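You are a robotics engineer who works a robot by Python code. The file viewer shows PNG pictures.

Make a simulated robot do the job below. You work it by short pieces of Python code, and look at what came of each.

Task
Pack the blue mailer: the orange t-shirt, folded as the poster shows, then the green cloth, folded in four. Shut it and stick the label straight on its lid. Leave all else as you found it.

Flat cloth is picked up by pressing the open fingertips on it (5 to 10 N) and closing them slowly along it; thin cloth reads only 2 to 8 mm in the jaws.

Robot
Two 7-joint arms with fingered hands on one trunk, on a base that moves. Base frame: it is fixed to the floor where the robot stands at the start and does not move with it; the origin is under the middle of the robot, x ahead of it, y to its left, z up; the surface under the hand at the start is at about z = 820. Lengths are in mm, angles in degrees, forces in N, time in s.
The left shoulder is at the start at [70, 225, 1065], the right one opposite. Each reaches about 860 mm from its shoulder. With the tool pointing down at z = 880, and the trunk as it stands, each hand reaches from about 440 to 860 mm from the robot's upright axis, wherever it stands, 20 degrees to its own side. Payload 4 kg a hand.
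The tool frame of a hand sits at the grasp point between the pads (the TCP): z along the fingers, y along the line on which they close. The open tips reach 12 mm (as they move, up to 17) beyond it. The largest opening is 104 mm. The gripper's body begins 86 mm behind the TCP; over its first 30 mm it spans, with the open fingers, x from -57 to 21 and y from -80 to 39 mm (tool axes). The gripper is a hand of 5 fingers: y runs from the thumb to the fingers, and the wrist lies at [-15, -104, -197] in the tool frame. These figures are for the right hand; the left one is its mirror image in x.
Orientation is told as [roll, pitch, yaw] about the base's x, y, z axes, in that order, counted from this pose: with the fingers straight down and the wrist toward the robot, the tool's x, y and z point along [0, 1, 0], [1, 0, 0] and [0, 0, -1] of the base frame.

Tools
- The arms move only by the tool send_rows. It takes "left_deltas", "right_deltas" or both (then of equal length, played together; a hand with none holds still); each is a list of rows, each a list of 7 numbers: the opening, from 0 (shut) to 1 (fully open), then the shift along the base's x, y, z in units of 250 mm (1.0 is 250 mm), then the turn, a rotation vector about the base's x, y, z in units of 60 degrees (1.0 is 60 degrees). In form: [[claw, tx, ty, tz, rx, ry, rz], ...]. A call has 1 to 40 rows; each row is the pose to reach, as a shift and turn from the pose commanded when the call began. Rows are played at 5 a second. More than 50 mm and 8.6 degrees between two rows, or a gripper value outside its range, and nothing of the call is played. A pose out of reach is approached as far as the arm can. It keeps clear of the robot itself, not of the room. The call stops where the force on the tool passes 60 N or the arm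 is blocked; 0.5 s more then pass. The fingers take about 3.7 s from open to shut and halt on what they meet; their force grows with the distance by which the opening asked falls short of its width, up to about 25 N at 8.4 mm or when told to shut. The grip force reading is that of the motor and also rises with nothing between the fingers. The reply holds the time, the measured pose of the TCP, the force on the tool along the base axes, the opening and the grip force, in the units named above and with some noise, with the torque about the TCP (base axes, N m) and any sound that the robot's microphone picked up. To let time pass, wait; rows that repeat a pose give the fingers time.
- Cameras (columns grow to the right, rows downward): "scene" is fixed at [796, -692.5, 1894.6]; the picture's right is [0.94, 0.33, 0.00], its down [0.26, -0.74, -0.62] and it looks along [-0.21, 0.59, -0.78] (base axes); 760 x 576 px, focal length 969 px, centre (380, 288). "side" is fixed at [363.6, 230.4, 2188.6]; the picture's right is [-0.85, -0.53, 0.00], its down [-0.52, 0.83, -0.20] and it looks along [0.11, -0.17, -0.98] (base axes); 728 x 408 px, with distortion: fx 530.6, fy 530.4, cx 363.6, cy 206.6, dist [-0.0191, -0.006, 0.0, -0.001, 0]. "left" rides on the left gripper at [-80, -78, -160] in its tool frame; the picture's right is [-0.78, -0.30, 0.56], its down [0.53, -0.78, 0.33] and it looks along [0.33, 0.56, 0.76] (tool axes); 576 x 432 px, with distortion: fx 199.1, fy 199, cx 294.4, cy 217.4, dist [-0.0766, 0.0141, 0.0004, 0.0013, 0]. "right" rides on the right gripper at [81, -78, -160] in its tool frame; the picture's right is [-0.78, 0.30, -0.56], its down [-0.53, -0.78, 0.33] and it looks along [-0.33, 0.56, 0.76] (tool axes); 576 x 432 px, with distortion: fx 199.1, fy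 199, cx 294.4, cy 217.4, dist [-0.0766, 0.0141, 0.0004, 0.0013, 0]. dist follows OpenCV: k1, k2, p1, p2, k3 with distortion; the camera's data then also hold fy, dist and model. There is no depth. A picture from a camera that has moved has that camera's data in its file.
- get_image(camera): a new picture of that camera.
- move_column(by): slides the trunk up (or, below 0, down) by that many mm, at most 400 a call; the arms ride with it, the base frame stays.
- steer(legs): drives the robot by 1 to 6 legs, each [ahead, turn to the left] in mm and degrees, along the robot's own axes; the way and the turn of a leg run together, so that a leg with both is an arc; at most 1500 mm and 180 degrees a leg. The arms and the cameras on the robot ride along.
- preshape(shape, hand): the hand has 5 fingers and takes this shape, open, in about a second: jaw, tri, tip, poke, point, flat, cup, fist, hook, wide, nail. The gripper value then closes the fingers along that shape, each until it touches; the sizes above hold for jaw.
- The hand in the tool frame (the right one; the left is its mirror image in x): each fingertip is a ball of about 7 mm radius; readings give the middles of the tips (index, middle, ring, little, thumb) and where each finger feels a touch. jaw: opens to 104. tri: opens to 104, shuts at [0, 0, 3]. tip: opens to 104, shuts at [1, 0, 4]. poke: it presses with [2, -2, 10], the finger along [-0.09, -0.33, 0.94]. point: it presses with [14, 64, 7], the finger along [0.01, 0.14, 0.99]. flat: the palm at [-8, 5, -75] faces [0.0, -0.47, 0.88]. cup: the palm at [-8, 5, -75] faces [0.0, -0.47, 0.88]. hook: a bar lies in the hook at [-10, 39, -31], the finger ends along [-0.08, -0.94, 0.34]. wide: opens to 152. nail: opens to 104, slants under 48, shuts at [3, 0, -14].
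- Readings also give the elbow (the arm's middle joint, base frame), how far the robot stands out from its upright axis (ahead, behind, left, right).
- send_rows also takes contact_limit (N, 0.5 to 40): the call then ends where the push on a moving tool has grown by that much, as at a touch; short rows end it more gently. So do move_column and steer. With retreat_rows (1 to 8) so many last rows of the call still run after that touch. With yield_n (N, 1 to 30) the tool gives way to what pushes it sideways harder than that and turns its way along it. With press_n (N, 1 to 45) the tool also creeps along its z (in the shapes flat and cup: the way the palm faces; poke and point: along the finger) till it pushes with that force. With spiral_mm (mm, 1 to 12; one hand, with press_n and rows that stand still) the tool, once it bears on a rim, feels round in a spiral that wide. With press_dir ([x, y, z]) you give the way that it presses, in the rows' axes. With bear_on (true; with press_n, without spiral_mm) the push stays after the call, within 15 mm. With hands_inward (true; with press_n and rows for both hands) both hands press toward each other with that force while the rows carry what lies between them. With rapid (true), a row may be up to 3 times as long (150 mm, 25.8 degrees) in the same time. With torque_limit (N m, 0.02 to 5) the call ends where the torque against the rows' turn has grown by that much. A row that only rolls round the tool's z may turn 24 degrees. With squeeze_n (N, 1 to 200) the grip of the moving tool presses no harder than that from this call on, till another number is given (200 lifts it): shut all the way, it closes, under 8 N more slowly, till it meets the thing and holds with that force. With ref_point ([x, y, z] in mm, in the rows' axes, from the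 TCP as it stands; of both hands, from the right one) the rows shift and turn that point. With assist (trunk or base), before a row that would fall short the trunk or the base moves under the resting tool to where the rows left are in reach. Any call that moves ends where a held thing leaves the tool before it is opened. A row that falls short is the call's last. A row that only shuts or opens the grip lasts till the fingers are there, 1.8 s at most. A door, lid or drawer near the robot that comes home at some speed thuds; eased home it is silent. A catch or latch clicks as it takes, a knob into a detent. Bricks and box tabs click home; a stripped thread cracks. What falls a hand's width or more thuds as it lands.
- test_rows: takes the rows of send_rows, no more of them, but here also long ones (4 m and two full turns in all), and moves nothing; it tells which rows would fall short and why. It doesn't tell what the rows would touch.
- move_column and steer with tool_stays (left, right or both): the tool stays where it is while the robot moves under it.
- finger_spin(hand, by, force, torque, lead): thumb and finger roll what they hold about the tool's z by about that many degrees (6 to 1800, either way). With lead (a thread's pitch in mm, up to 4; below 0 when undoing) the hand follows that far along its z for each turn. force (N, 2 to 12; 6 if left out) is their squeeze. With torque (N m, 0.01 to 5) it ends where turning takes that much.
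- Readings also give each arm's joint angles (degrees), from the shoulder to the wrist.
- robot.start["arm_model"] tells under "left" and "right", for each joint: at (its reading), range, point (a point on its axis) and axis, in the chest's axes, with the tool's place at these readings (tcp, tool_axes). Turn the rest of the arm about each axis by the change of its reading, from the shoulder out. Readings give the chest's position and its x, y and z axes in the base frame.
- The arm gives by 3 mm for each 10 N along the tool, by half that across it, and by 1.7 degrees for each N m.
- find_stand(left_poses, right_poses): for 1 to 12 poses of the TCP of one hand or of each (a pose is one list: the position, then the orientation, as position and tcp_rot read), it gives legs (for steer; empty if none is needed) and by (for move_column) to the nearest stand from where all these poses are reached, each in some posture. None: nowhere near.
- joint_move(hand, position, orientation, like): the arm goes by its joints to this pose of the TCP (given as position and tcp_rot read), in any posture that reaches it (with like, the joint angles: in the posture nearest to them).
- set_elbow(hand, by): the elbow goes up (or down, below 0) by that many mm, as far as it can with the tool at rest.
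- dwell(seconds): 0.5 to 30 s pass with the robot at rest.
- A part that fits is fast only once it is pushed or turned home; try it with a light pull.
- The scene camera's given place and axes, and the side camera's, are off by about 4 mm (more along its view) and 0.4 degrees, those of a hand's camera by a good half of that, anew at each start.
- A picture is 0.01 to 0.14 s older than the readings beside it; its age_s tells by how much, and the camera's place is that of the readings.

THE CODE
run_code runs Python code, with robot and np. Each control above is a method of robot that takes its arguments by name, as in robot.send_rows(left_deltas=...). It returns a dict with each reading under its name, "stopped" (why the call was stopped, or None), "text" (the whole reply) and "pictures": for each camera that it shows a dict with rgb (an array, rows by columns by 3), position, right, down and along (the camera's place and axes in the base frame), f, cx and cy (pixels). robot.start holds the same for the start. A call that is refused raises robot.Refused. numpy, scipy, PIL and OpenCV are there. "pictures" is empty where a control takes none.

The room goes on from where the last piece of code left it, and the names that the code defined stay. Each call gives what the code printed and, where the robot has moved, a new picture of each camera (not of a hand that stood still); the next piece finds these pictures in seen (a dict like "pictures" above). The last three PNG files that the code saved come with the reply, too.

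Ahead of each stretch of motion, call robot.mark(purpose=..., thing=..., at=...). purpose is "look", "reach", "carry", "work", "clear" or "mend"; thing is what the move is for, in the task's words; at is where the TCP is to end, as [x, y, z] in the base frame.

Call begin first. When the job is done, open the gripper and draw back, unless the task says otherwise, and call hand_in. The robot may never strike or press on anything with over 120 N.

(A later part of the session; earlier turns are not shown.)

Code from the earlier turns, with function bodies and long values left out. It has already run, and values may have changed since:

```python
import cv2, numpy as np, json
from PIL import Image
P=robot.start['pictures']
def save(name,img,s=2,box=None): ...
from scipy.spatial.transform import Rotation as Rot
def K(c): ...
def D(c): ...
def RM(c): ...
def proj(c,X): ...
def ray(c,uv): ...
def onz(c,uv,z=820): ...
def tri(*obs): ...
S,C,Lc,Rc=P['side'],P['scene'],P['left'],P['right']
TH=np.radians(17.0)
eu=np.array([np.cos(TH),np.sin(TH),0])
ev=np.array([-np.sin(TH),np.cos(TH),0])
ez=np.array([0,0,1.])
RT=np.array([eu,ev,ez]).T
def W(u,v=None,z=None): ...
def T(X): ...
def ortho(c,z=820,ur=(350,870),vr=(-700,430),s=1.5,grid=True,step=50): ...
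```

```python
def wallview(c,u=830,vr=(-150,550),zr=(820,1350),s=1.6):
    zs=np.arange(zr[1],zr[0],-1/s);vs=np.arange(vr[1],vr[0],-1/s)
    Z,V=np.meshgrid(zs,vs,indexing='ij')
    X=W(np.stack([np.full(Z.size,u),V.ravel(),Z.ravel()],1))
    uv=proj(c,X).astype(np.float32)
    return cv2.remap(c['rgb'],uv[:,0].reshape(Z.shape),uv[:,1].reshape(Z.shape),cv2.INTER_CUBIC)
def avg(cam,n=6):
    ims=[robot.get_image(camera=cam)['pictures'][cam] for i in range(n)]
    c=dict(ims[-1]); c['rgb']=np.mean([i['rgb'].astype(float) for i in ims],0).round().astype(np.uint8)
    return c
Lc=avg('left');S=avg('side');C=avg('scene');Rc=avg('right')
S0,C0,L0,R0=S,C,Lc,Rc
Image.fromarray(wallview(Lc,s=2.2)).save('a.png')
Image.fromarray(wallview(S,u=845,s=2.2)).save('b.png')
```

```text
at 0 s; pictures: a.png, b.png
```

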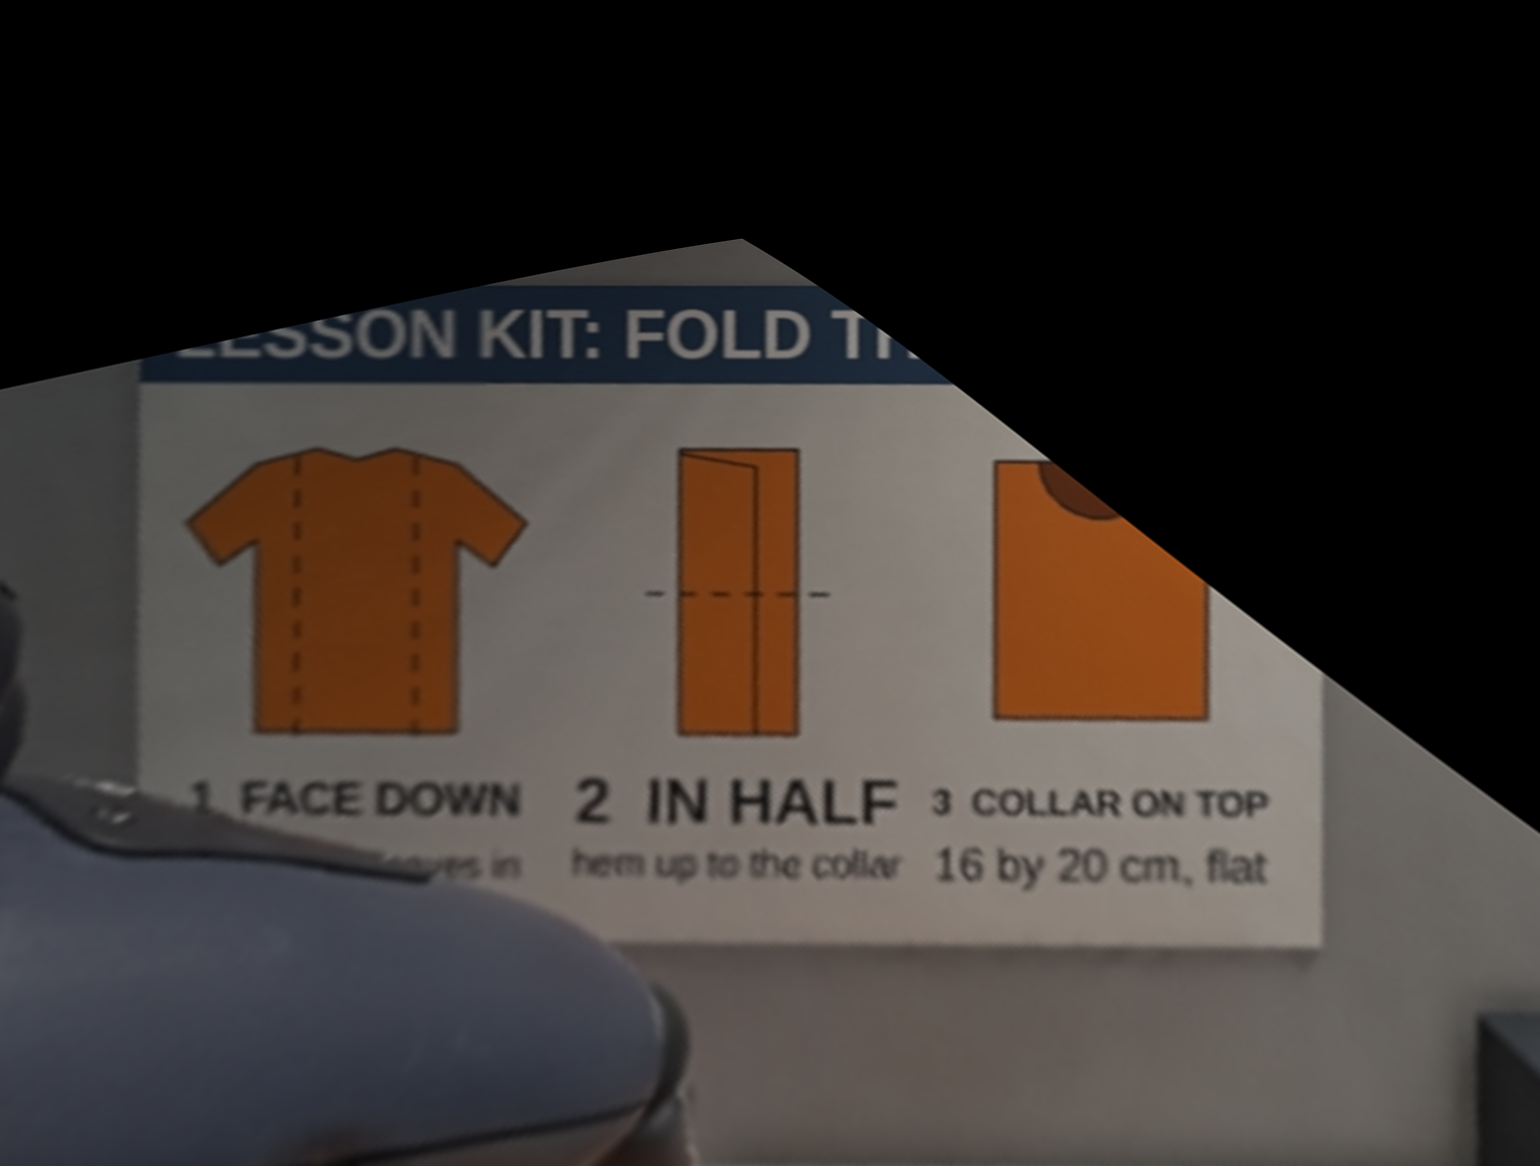

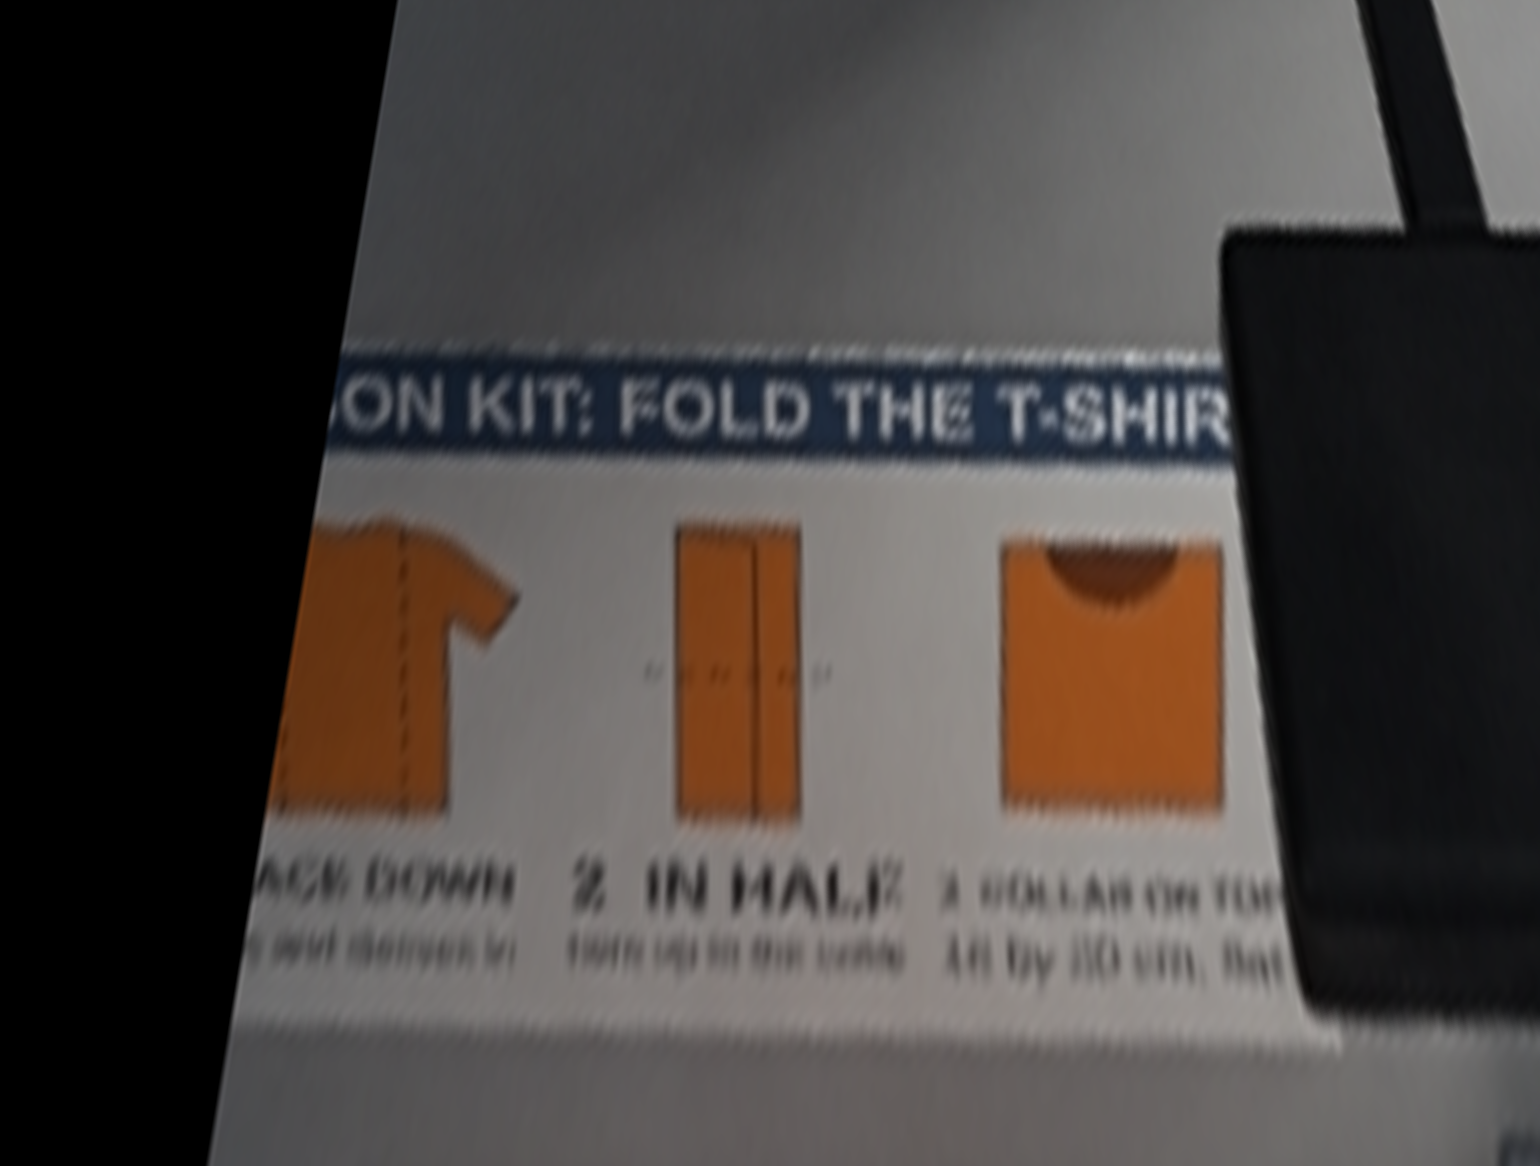

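```python
def zoom(c,box,s=6,gam=1.0,step=10):
    img=c['rgb'][box[1]:box[3],box[0]:box[2]]
    if gam!=1: img=(255*(img/255.)**gam).astype(np.uint8)
    im=cv2.resize(img,None,fx=s,fy=s,interpolation=cv2.INTER_CUBIC)
    if step:
        for x in range((box[0]//step+1)*step,box[2],step):
            q=int((x-box[0]+0.5)*s);cv2.line(im,(q,0),(q,8),(255,255,0),1)
            if x%(2*step)==0: cv2.putText(im,str(x),(q-12,22),0,0.45,(255,255,0),1)
        for y in range((box[1]//step+1)*step,box[3],step):
            q=int((y-box[1]+0.5)*s);cv2.line(im,(0,q),(8,q),(255,255,0),1)
            if y%(2*step)==0: cv2.putText(im,str(y),(10,q+4),0,0.45,(255,255,0),1)
    return im
def sv(n,im): Image.fromarray(im).save(n)
sv('a.png',zoom(C,(260,140,640,576),3.5,0.7))
sv('b.png',zoom(S,(220,0,460,240),6,0.7))
sv('c.png',zoom(Rc,(150,0,530,370),4,0.6))
```

```text
at 0 s; pictures: a.png, b.png, c.png
```

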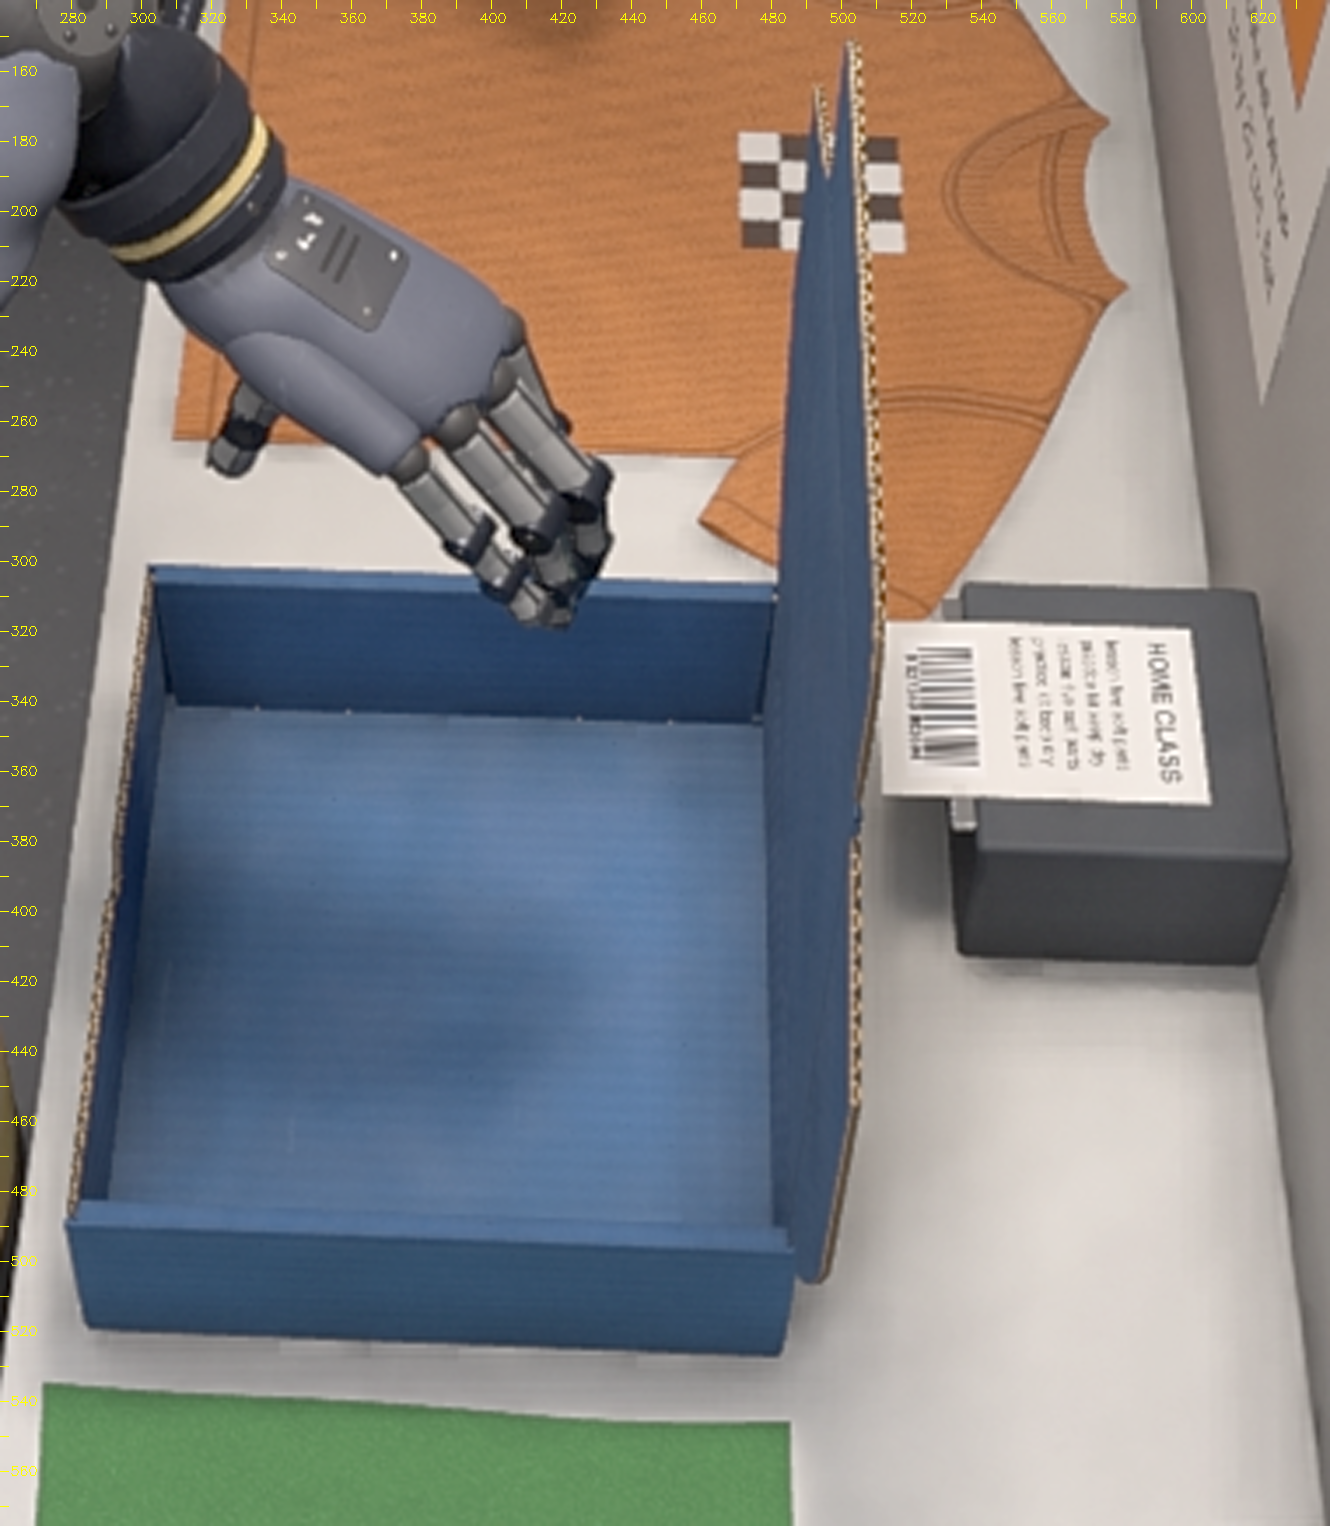

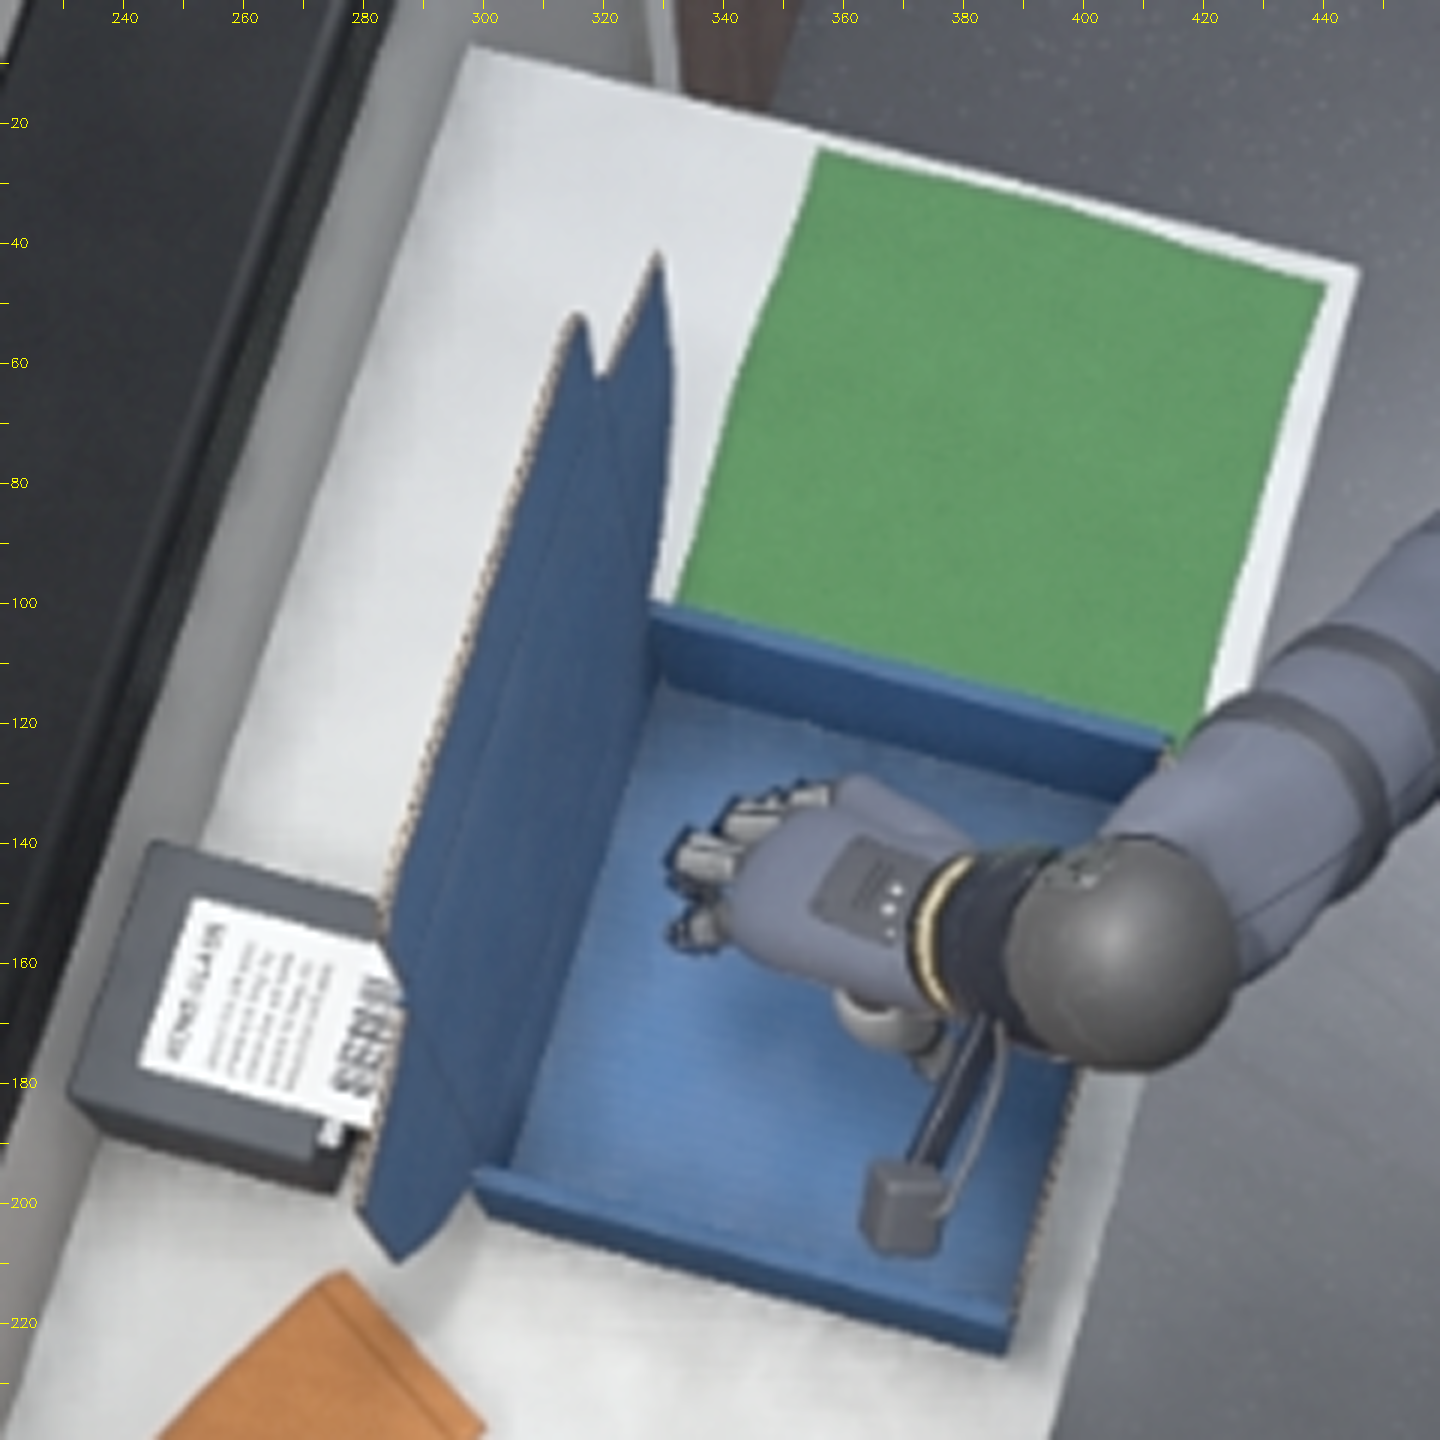

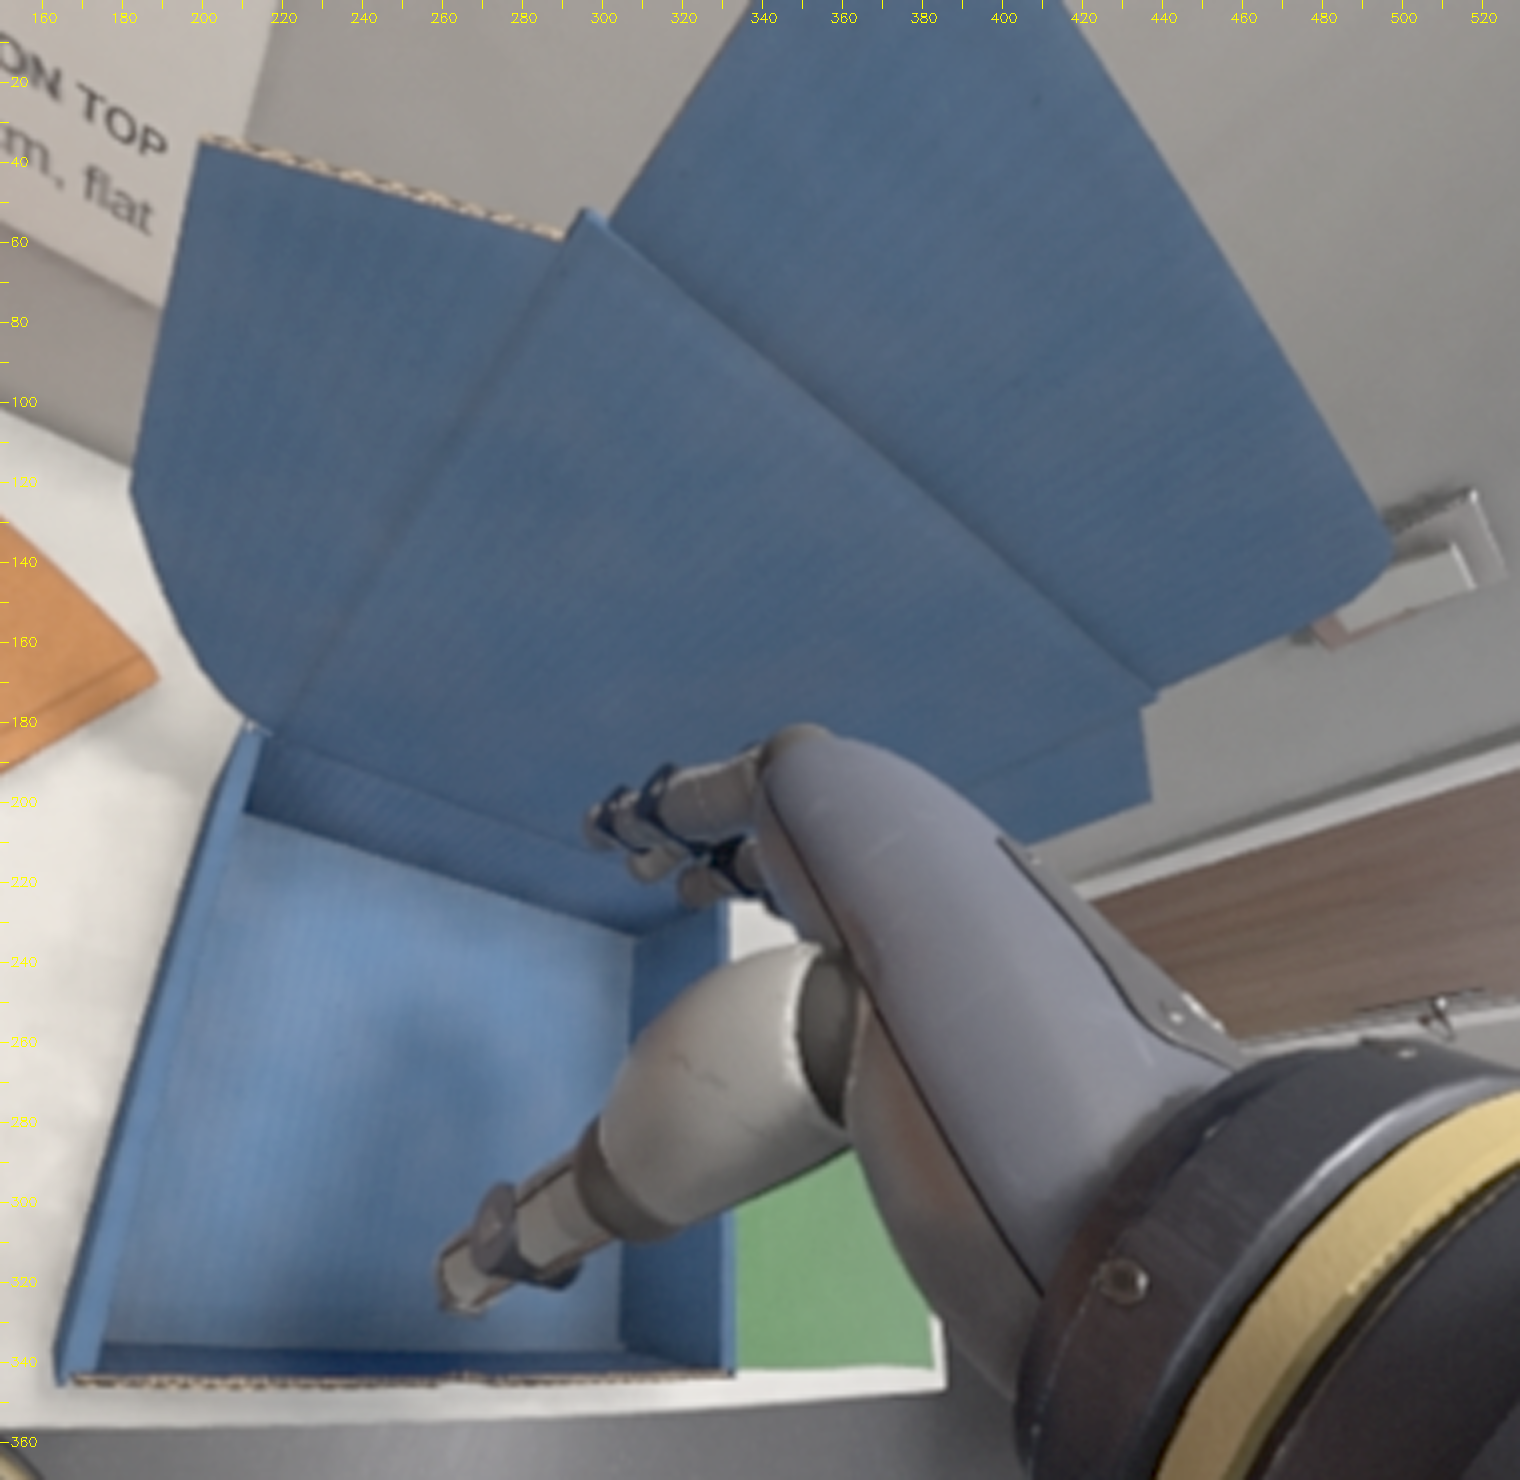

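```python
from scipy.optimize import least_squares
cams={'S':S0,'C':C0,'L':L0,'R':R0}
def o2p(k,col,row,off=0):
    return proj(cams[k],W(870-(row-off)/1.5,430-col/1.5,820))[0]
O={}
def addo(k,off,d):
    for n,(c,r) in d.items(): O.setdefault(n,{})[k]=o2p(k,c,r,off)
addo('S',0,dict(tfl=(62,60),cL=(350,89),cR=(502,90),sRt=(781,244),sRb=(706,368),aR=(651,345),hR=(647,690),sLt=(68,241),sLb=(144,364),aL=(198,341),kTL=(372,231),kTR=(478,232),kBR=(477,338),kBL=(371,337),tnr=(1656,727),gnr=(1638,709)))
addo('C',780,dict(tfl=(67,823),cL=(352,852),cR=(503,852),sRb=(709,1131),aR=(656,1107),hR=(654,1455),hL=(207,1451),sLt=(68,1005),sLb=(146,1127),aL=(203,1105),kTL=(374,994),kTR=(479,995),kBR=(479,1101),kBL=(373,1101)))
addo('L',0,dict(cL=(342,87),cR=(496,87),sRt=(779,244),sRb=(699,369),aR=(647,344),hR=(643,696),hL=(185,692),kTL=(363,228),kTR=(472,229),kBR=(471,337),kBL=(362,336)))
addo('R',780,dict(cL=(341,869),cR=(493,870),sRt=(775,1025),sRb=(698,1150),aR=(644,1126),hR=(641,1476),kTR=(469,1013),kBR=(468,1120),tnr=(1650,1511),gnr=(1632,1495)))
O['bLF']=dict(C=(302.3,301.2),S=(387,225.5),R=(163.5,345.5))
O['bRF']=dict(C=(278,489),S=(414.5,122),R=(333,343.5))
O['bRB']=dict(C=(486.5,497.5),S=(327.5,99.2))
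O['bLB']=dict(S=(298,196.5),R=(210,181))
O['fL']=dict(C=(493,164.5),S=(279,201),R=(199,34.5))
O['fR']=dict(C=(504,455),S=(329,41),R=(437.5,200))
O['lidR']=dict(C=(504.5,375),R=(439,173.5))
O['labFL']=dict(C=(599.5,319.5),S=(242.3,177),L=(357.3,43.3))
O['labFR']=dict(C=(605.7,369.7),S=(251.5,149))
O['wR']=dict(C=(267,139.5),S=(406.7,158.6))
known={'wR':np.array([548.6-104,-41.4-15,1039.7+197])}
names=list(O); keys=list(cams)
def adj(c,p):
    c=dict(c); Rm=Rot.from_rotvec(np.radians(p[3:6])).as_matrix()
    c['position']=c['position']+p[:3]
    for k in('right','down','along'): c[k]=Rm@c[k]
    return c
X0=np.array([tri(*[(cams[k],uv) for k,uv in O[n].items()])[0] for n in names])
flat=[n for n in names if n[0] in 'csahk' ]
def res(x):
    r=[];cs={k:adj(cams[k],x[6*i:6*i+6]) for i,k in enumerate(keys)}
    X=x[25:].reshape(-1,3)
    for j,n in enumerate(names):
        for k,uv in O[n].items(): r+=list((proj(cs[k],X[j])[0]-uv)/0.6)
        if n in flat: r.append((X[j,2]-x[24])/0.5)
        if n in('tfl','tnr'): r.append((X[j,2]-x[24]+2)/1)
        if n in known: r+=list((X[j]-known[n])/2)
    for i,k in enumerate(keys):
        s=1 if k in 'SC' else 0.55
        r+=list(x[6*i:6*i+3]/(4*s))+list(x[6*i+3:6*i+6]/(0.4*s))
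    r.append((x[24]-822)/4)
    return np.array(r)
sol=least_squares(res,np.r_[np.zeros(24),822,X0.ravel()],loss='soft_l1')
x=sol.x
np.set_printoptions(precision=2)
print(x[:24].reshape(4,6),x[24],np.sqrt(np.mean(sol.fun**2)))
np.set_printoptions(precision=1)
for n,Xp in zip(names,x[25:].reshape(-1,3)): print(n,T(Xp))
CAL={k:x[6*i:6*i+6].copy() for i,k in enumerate(keys)}
```

```text
[[-1.59  1.06  4.35  0.08  0.11 -0.06]
 [-2.51  1.32 -2.04  0.07  0.67  0.  ]
 [ 0.12 -0.69 -1.6  -0.14 -0.06  0.1 ]
 [ 0.15  0.15  0.18 -0.07  0.03 -0.05]] 822.6395431825118 0.591816469170792
tfl [827.8 392.8 820.5]
cL [807.8 199.8 822.5]
cR [807.4  99.1 822.6]
sRt [704.4 -87.4 822.7]
sRb [622.2 -36.2 822.5]
aR [638.   -0.7 822.5]
hR [406.3   1.7 822.7]
sLt [706.3 389.7 822.7]
sLb [624.8 338.8 822.7]
aL [639.7 301.7 822.6]
kTL [713.4 186.1 822.6]
kTR [712.7 115.1 822.8]
kBR [642.  115.8 822.7]
kBL [642.3 187.  822.7]
tnr [ 381.7 -671.1  820.6]
gnr [ 392.9 -659.5  820.1]
hL [408.5 302.5 822.6]
bLF [ 413.3 -121.5  896.5]
bRF [ 411.1 -391.7  898. ]
bRB [ 645.5 -394.   897.9]
bLB [ 646.3 -124.3  899. ]
fL [ 647.2  -67.8 1096.9]
fR [ 644.7 -451.  1097.7]
lidR [ 645.6 -383.  1128.7]
labFL [ 797.1 -138.3  895.1]
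labFR [ 797.4 -214.6  894. ]
wR [ 409.3 -184.3 1237.2]
at 0 s; pictures: none, as the robot has not moved
```

```python
TH=np.radians(16.6)
eu=np.array([np.cos(TH),np.sin(TH),0]);ev=np.array([-np.sin(TH),np.cos(TH),0])
RT=np.array([eu,ev,ez]).T
PT={n:T(Xp) for n,Xp in zip(names,x[25:].reshape(-1,3))}
for n in PT: print(n,PT[n],end='; ')
def cal(name,c):
    if name=='side': return adj(c,CAL['S'])
    if name=='scene': return adj(c,CAL['C'])
    k='L' if name=='left' else 'R'; c0=cams[k]
    M=RM(c).T@RM(c0)   # rotation from start pose to the present
    return adj(c,np.r_[M@CAL[k][:3],M@CAL[k][3:]])
def pic(name,n=3): return cal(name,avg(name,n))
S=cal('side',S0);C=cal('scene',C0);Lc=cal('left',L0);Rc=cal('right',R0)
def wallgrid(c,u,vr,zr,s=2,gam=0.6,step=50):
    im=wallview(c,u,vr,zr,s); im=np.ascontiguousarray((255*(im/255.)**gam).astype(np.uint8))
    for z in range(int(np.ceil(zr[0]/step))*step,int(zr[1]),step):
        r=int((zr[1]-z)*s);cv2.line(im,(0,r),(im.shape[1],r),(0,160,160),1);cv2.putText(im,str(z),(2,r-2),0,0.5,(255,255,0),1)
    for v in range(int(np.ceil(vr[0]/step))*step,int(vr[1]),step):
        q=int((vr[1]-v)*s);cv2.line(im,(q,0),(q,im.shape[0]),(0,160,160),1);cv2.putText(im,str(v),(q+2,14),0,0.5,(255,255,0),1)
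    return im
sv('a.png',wallgrid(Rc,646,(-480,-30),(810,1230),3))
sv('b.png',ortho(S,822,s=1.5))
```

```text
tfl [825.  398.6 820.5]; cL [806.4 205.4 822.5]; cR [806.7 104.7 822.6]; sRt [705.  -82.5 822.7]; sRb [622.4 -31.9 822.5]; aR [638.    3.7 822.5]; hR [406.3   4.5 822.7]; sLt [703.5 394.6 822.7]; sLb [622.4 343.1 822.7]; aL [637.5 306.2 822.6]; kTL [712.  191.1 822.6]; kTR [711.9 120.1 822.8]; kBR [641.2 120.3 822.7]; kBL [641.  191.5 822.7]; tnr [ 386.4 -668.4  820.6]; gnr [ 397.5 -656.7  820.1]; hL [406.3 305.3 822.6]; bLF [ 414.1 -118.7  896.5]; bRF [ 413.8 -388.8  898. ]; bRB [ 648.2 -389.5  897.9]; bLB [ 647.1 -119.8  899. ]; fL [ 647.7  -63.2 1096.9]; fR [ 647.8 -446.5 1097.7]; lidR [ 648.2 -378.4 1128.7]; labFL [ 798.1 -132.7  895.1]; labFR [ 798.9 -209.   894. ]; wR [ 410.6 -181.4 1237.2];
at 0 s; pictures: a.png, b.png
```

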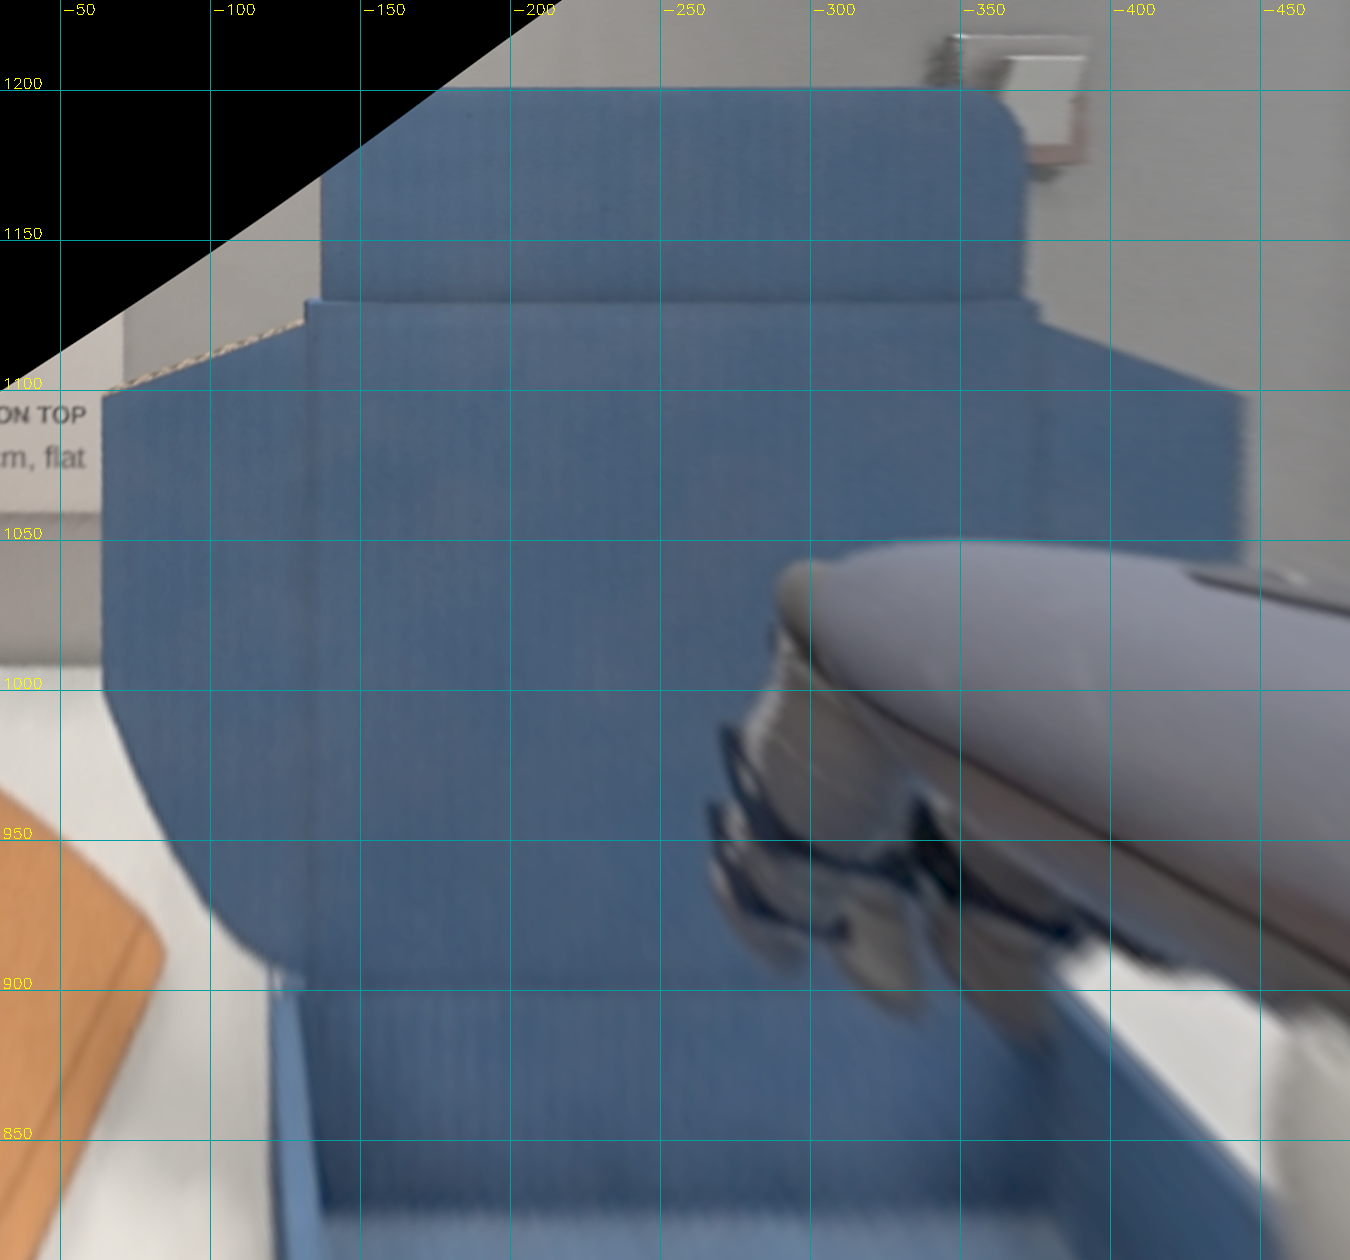

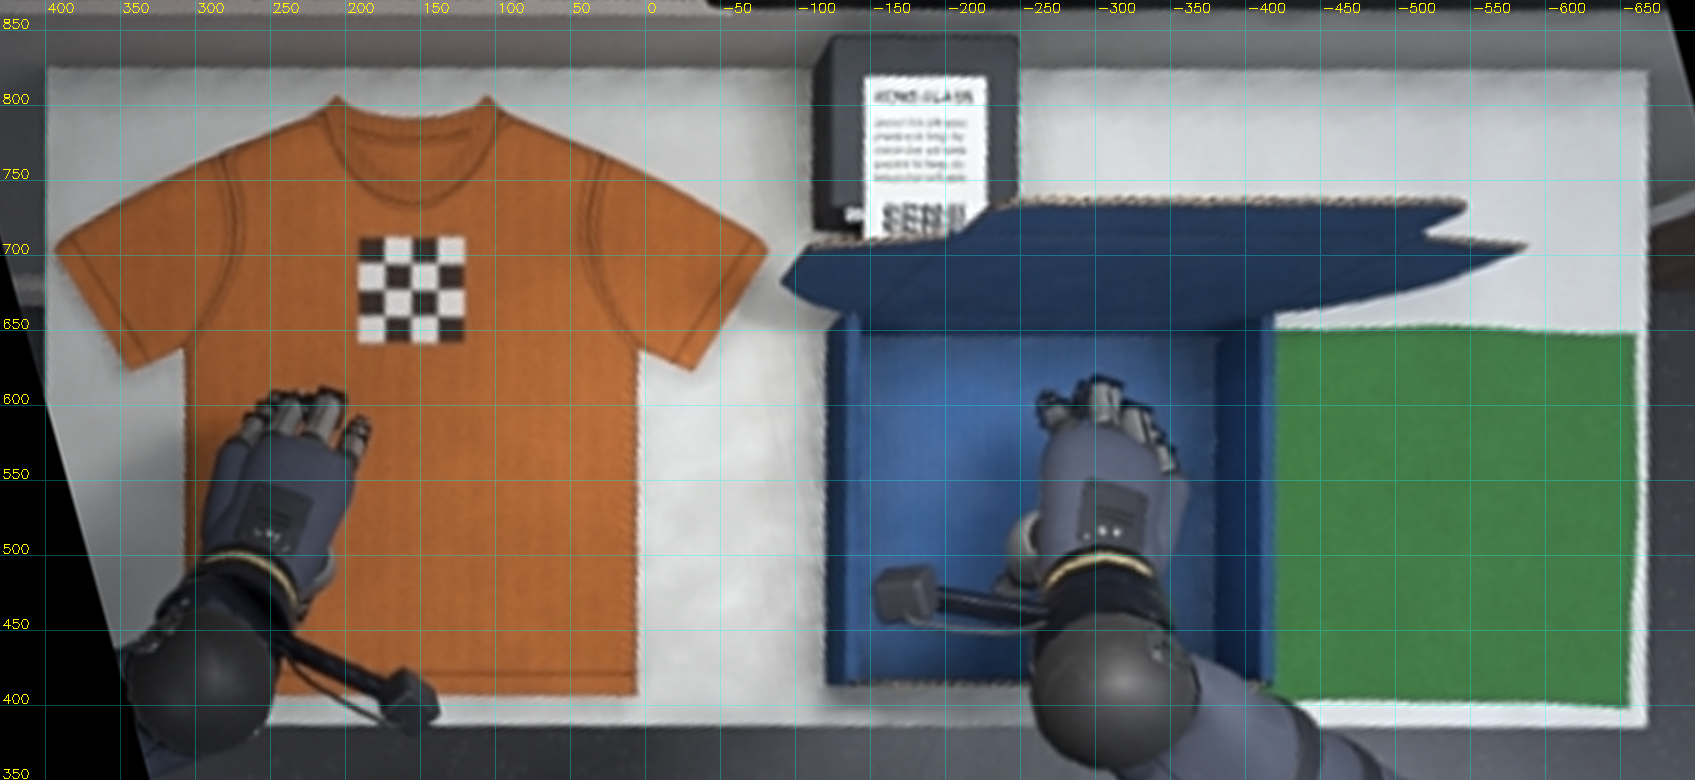

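```python
AM=robot.start['arm_model']
R0t=np.array([[0,1,0],[1,0,0],[0,0,-1.]]).T   # columns tool x,y,z
def rpy2R(rpy): return Rot.from_euler('xyz',rpy,degrees=True).as_matrix()@R0t
def R2rpy(Rm): return Rot.from_matrix(Rm@R0t.T).as_euler('xyz',degrees=True)
def rv(ax,deg): 
    ax=np.array(ax,float); return Rot.from_rotvec(ax/np.linalg.norm(ax)*np.radians(deg)).as_matrix()
def ori(yaw=0,pitch=0,roll=0):
    # in the table frame: roll about the closing line, pitch>0 points the fingers forward, then yaw
    return RT@rv([0,0,1],yaw)@rv([0,1,0],-pitch)@rv([1,0,0],roll)@R0t
def fk(h,q):
    m=AM[h];Rm=np.eye(3);t=np.zeros(3);pts=[];axs=[]
    for i in range(7):
        p=np.array(m['point'][i]);a=np.array(m['axis'][i])
        pts.append(Rm@p+t);axs.append(Rm@a)
        Ri=rv(a,q[i]-m['at'][i]); t=Rm@(p-Ri@p)+t; Rm=Rm@Ri
    return Rm@np.array(m['tcp'])+t,Rm@np.array(m['tool_axes']).T,np.array(pts),np.array(axs)
def chest(stand):  # stand=(u,v,heading in table frame,z)
    return W(stand[0],stand[1],stand[3]),RT@rv([0,0,1],stand[2])
def ik(h,p,Rm,stand,q0,w=0.02):
    cp,cR=chest(stand); p=cR.T@(W(p)-cp); Rm=cR.T@Rm
    rg=np.array(AM[h]['range']);q0=np.clip(q0,rg[:,0]+1,rg[:,1]-1)
    def f(q):
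        a,b,_,_=fk(h,q)
        return np.r_[a-p,200*Rot.from_matrix(b@Rm.T).as_rotvec(),w*(q-q0)]
    s=least_squares(f,q0,bounds=(rg[:,0],rg[:,1]),max_nfev=60)
    a,b,pts,_=fk(h,s.x)
    return s.x,np.linalg.norm(s.fun[:6]),T(pts@cR.T+cp)
qL=np.array(AM['left']['at']);qR=np.array(AM['right']['at'])
for st in [(0,170,0,1065),(0,170,0,1165),(-20,170,0,1165)]:
    print(st)
    for h,sg,q in(('left',1,qL),('right',-1,qL)):
        q=q.copy()
        if h=='right': q=qR.copy()
        for p,o in [((432,155+sg*125,832),ori()),((440,170+sg*125,1050),ori(0,20)),((440,185+sg*125,1250),ori(0,45)),((600,185+sg*125,1040),ori(0,20)),((780,185+sg*125,845),ori())]:
            q,e,pts=ik(h,p,o,st,q)
            print(h,p,q.round(),round(e,1),'elbow',pts[3].round(),'wrist',pts[5].round())
r=robot.test_rows(right_deltas=[[0.5,0,0.2,0,0,0,0]])
print(r)
```

```text
(0, 170, 0, 1065)
left (432, 280, 832) [  43.   31.  -50.  136.   27. -113.   63.] 0.0 elbow [279. 553. 863.] wrist [ 328.  295. 1029.]
left (440, 295, 1050) [  90.   39.  -55.  140.   55. -115.   79.] 0.0 elbow [ 338.  588. 1076.] wrist [ 274.  310. 1200.]
left (440, 310, 1250) [ 111.   38.  -48.  131.   51. -113.   67.] 0.0 elbow [ 318.  585. 1173.] wrist [ 227.  325. 1316.]
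left (600, 310, 1040) [ 86.  39. -62. 112.  44. -91.  61.] 0.0 elbow [ 337.  589. 1058.] wrist [ 434.  325. 1190.]
left (780, 310, 845) [ 79.  12. -65.  43.  49. -64.  30.] 0.0 elbow [ 392.  448. 1012.] wrist [ 676.  325. 1042.]
right (432, 30, 832) [  74.   49.  -81.  138. -137.   92.  -96.] 0.0 elbow [ 292. -293. 1005.] wrist [ 328.   15. 1029.]
right (440, 45, 1050) [  99.   43.  -65.  140. -120.  108.  -96.] 0.0 elbow [ 321. -265. 1114.] wrist [ 274.   30. 1200.]
right (440, 60, 1250) [ 119.   36.  -59.  129. -126.  110. -105.] 0.0 elbow [ 306. -236. 1210.] wrist [ 227.   45. 1316.]
right (600, 60, 1040) [  95.   37.  -73.  110. -133.   88. -112.] 0.0 elbow [ 344. -237. 1096.] wrist [ 434.   45. 1190.]
right (780, 60, 845) [  83.   10.  -74.   41. -126.   62. -146.] 0.0 elbow [ 396.  -91. 1028.] wrist [ 676.   45. 1042.]
(0, 170, 0, 1165)
left (432, 280, 832) [ 28.  33. -52. 130.  12. -97.  60.] 0.0 elbow [213. 561. 918.] wrist [ 328.  295. 1029.]
left (440, 295, 1050) [  67.   37.  -56.  144.   33. -115.   74.] 9.2 elbow [ 326.  580. 1068.] wrist [ 285.  304. 1205.]
left (440, 310, 1250) [  97.   40.  -51.  144.   41. -115.   73.] 5.9 elbow [ 330.  594. 1210.] wrist [ 231.  322. 1323.]
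left (600, 310, 1040) [ 74.  42. -66. 116.  32. -84.  66.] 0.0 elbow [ 321.  600. 1101.] wrist [ 434.  325. 1190.]
left (780, 310, 845) [ 71.   9. -64.  35.  44. -54.  29.] 0.0 elbow [ 384.  429. 1067.] wrist [ 676.  325. 1042.]
right (432, 30, 832) [  63.   49.  -91.  132. -154.   83.  -92.] 0.0 elbow [ 278. -290. 1060.] wrist [ 328.   15. 1029.]
right (440, 45, 1050) [  88.   44.  -78.  144. -138.  104.  -90.] 9.1 elbow [ 321. -270. 1162.] wrist [ 285.   35. 1205.]
right (440, 60, 1250) [ 109.   38.  -66.  143. -136.  112.  -95.] 0.0 elbow [ 322. -246. 1262.] wrist [ 227.   45. 1316.]
right (600, 60, 1040) [  86.   39.  -81.  115. -145.   82. -104.] 0.0 elbow [ 338. -248. 1151.] wrist [ 434.   45. 1190.]
right (780, 60, 845) [  75.    6.  -76.   32. -128.   51. -147.] 0.1 elbow [ 390.  -70. 1083.] wrist [ 675.   45. 1042.]
(-20, 170, 0, 1165)
left (432, 280, 832) [ 29.  32. -52. 126.  13. -96.  59.] 0.0 elbow [202. 558. 921.] wrist [ 328.  295. 1029.]
left (440, 295, 1050) [  57.   33.  -47.  143.   24. -115.   63.] 0.0 elbow [ 295.  563. 1021.] wrist [ 274.  310. 1200.]
left (440, 310, 1250) [  88.   37.  -45.  143.   33. -115.   65.] 0.0 elbow [ 323.  581. 1168.] wrist [ 227.  325. 1316.]
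left (600, 310, 1040) [ 67.  37. -57. 112.  28. -85.  58.] 0.0 elbow [ 306.  581. 1069.] wrist [ 434.  325. 1190.]
left (780, 310, 845) [ 76.  -2. -50.  11.  39. -46.  14.] 0.5 elbow [ 372.  366. 1096.] wrist [ 675.  325. 1042.]
right (432, 30, 832) [  64.   48.  -90.  128. -153.   81.  -95.] 0.0 elbow [ 262. -287. 1062.] wrist [ 328.   15. 1029.]
right (440, 45, 1050) [  85.   45.  -76.  143. -142.  101.  -94.] 0.0 elbow [ 296. -276. 1147.] wrist [ 274.   30. 1200.]
right (440, 60, 1250) [ 106.   39.  -65.  141. -140.  110.  -99.] 0.0 elbow [ 307. -247. 1246.] wrist [ 227.   45. 1316.]
right (600, 60, 1040) [  84.   38.  -78.  110. -146.   81. -108.] 0.0 elbow [ 322. -241. 1141.] wrist [ 434.   45. 1190.]
right (780, 60, 845) [  77.   -6.  -65.    8. -128.   44. -162.] 3.2 elbow [ 370.   -5. 1101.] wrist [ 671.   44. 1042.]
{'stopped': None, 'text': 'every row is in reach\nright fingertips at the last pose, as now bent (base frame): [[606.0, 14.0, 1037.0], [607.0, -3.0, 1036.0], [607.0, -20.0, 1040.0], [605.0, -35.0, 1059.0], [489.0, 8.0, 1038.0]]', 'every row is in reach': '', 'right fingertips at the last pose, as now bent (base frame)': [[606.0, 14.0, 1037.0], [607.0, -3.0, 1036.0], [607.0, -20.0, 1040.0], [605.0, -35.0, 1059.0], [489.0, 8.0, 1038.0]], 'pictures': {}}
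at 0 s; pictures: scene, side
```

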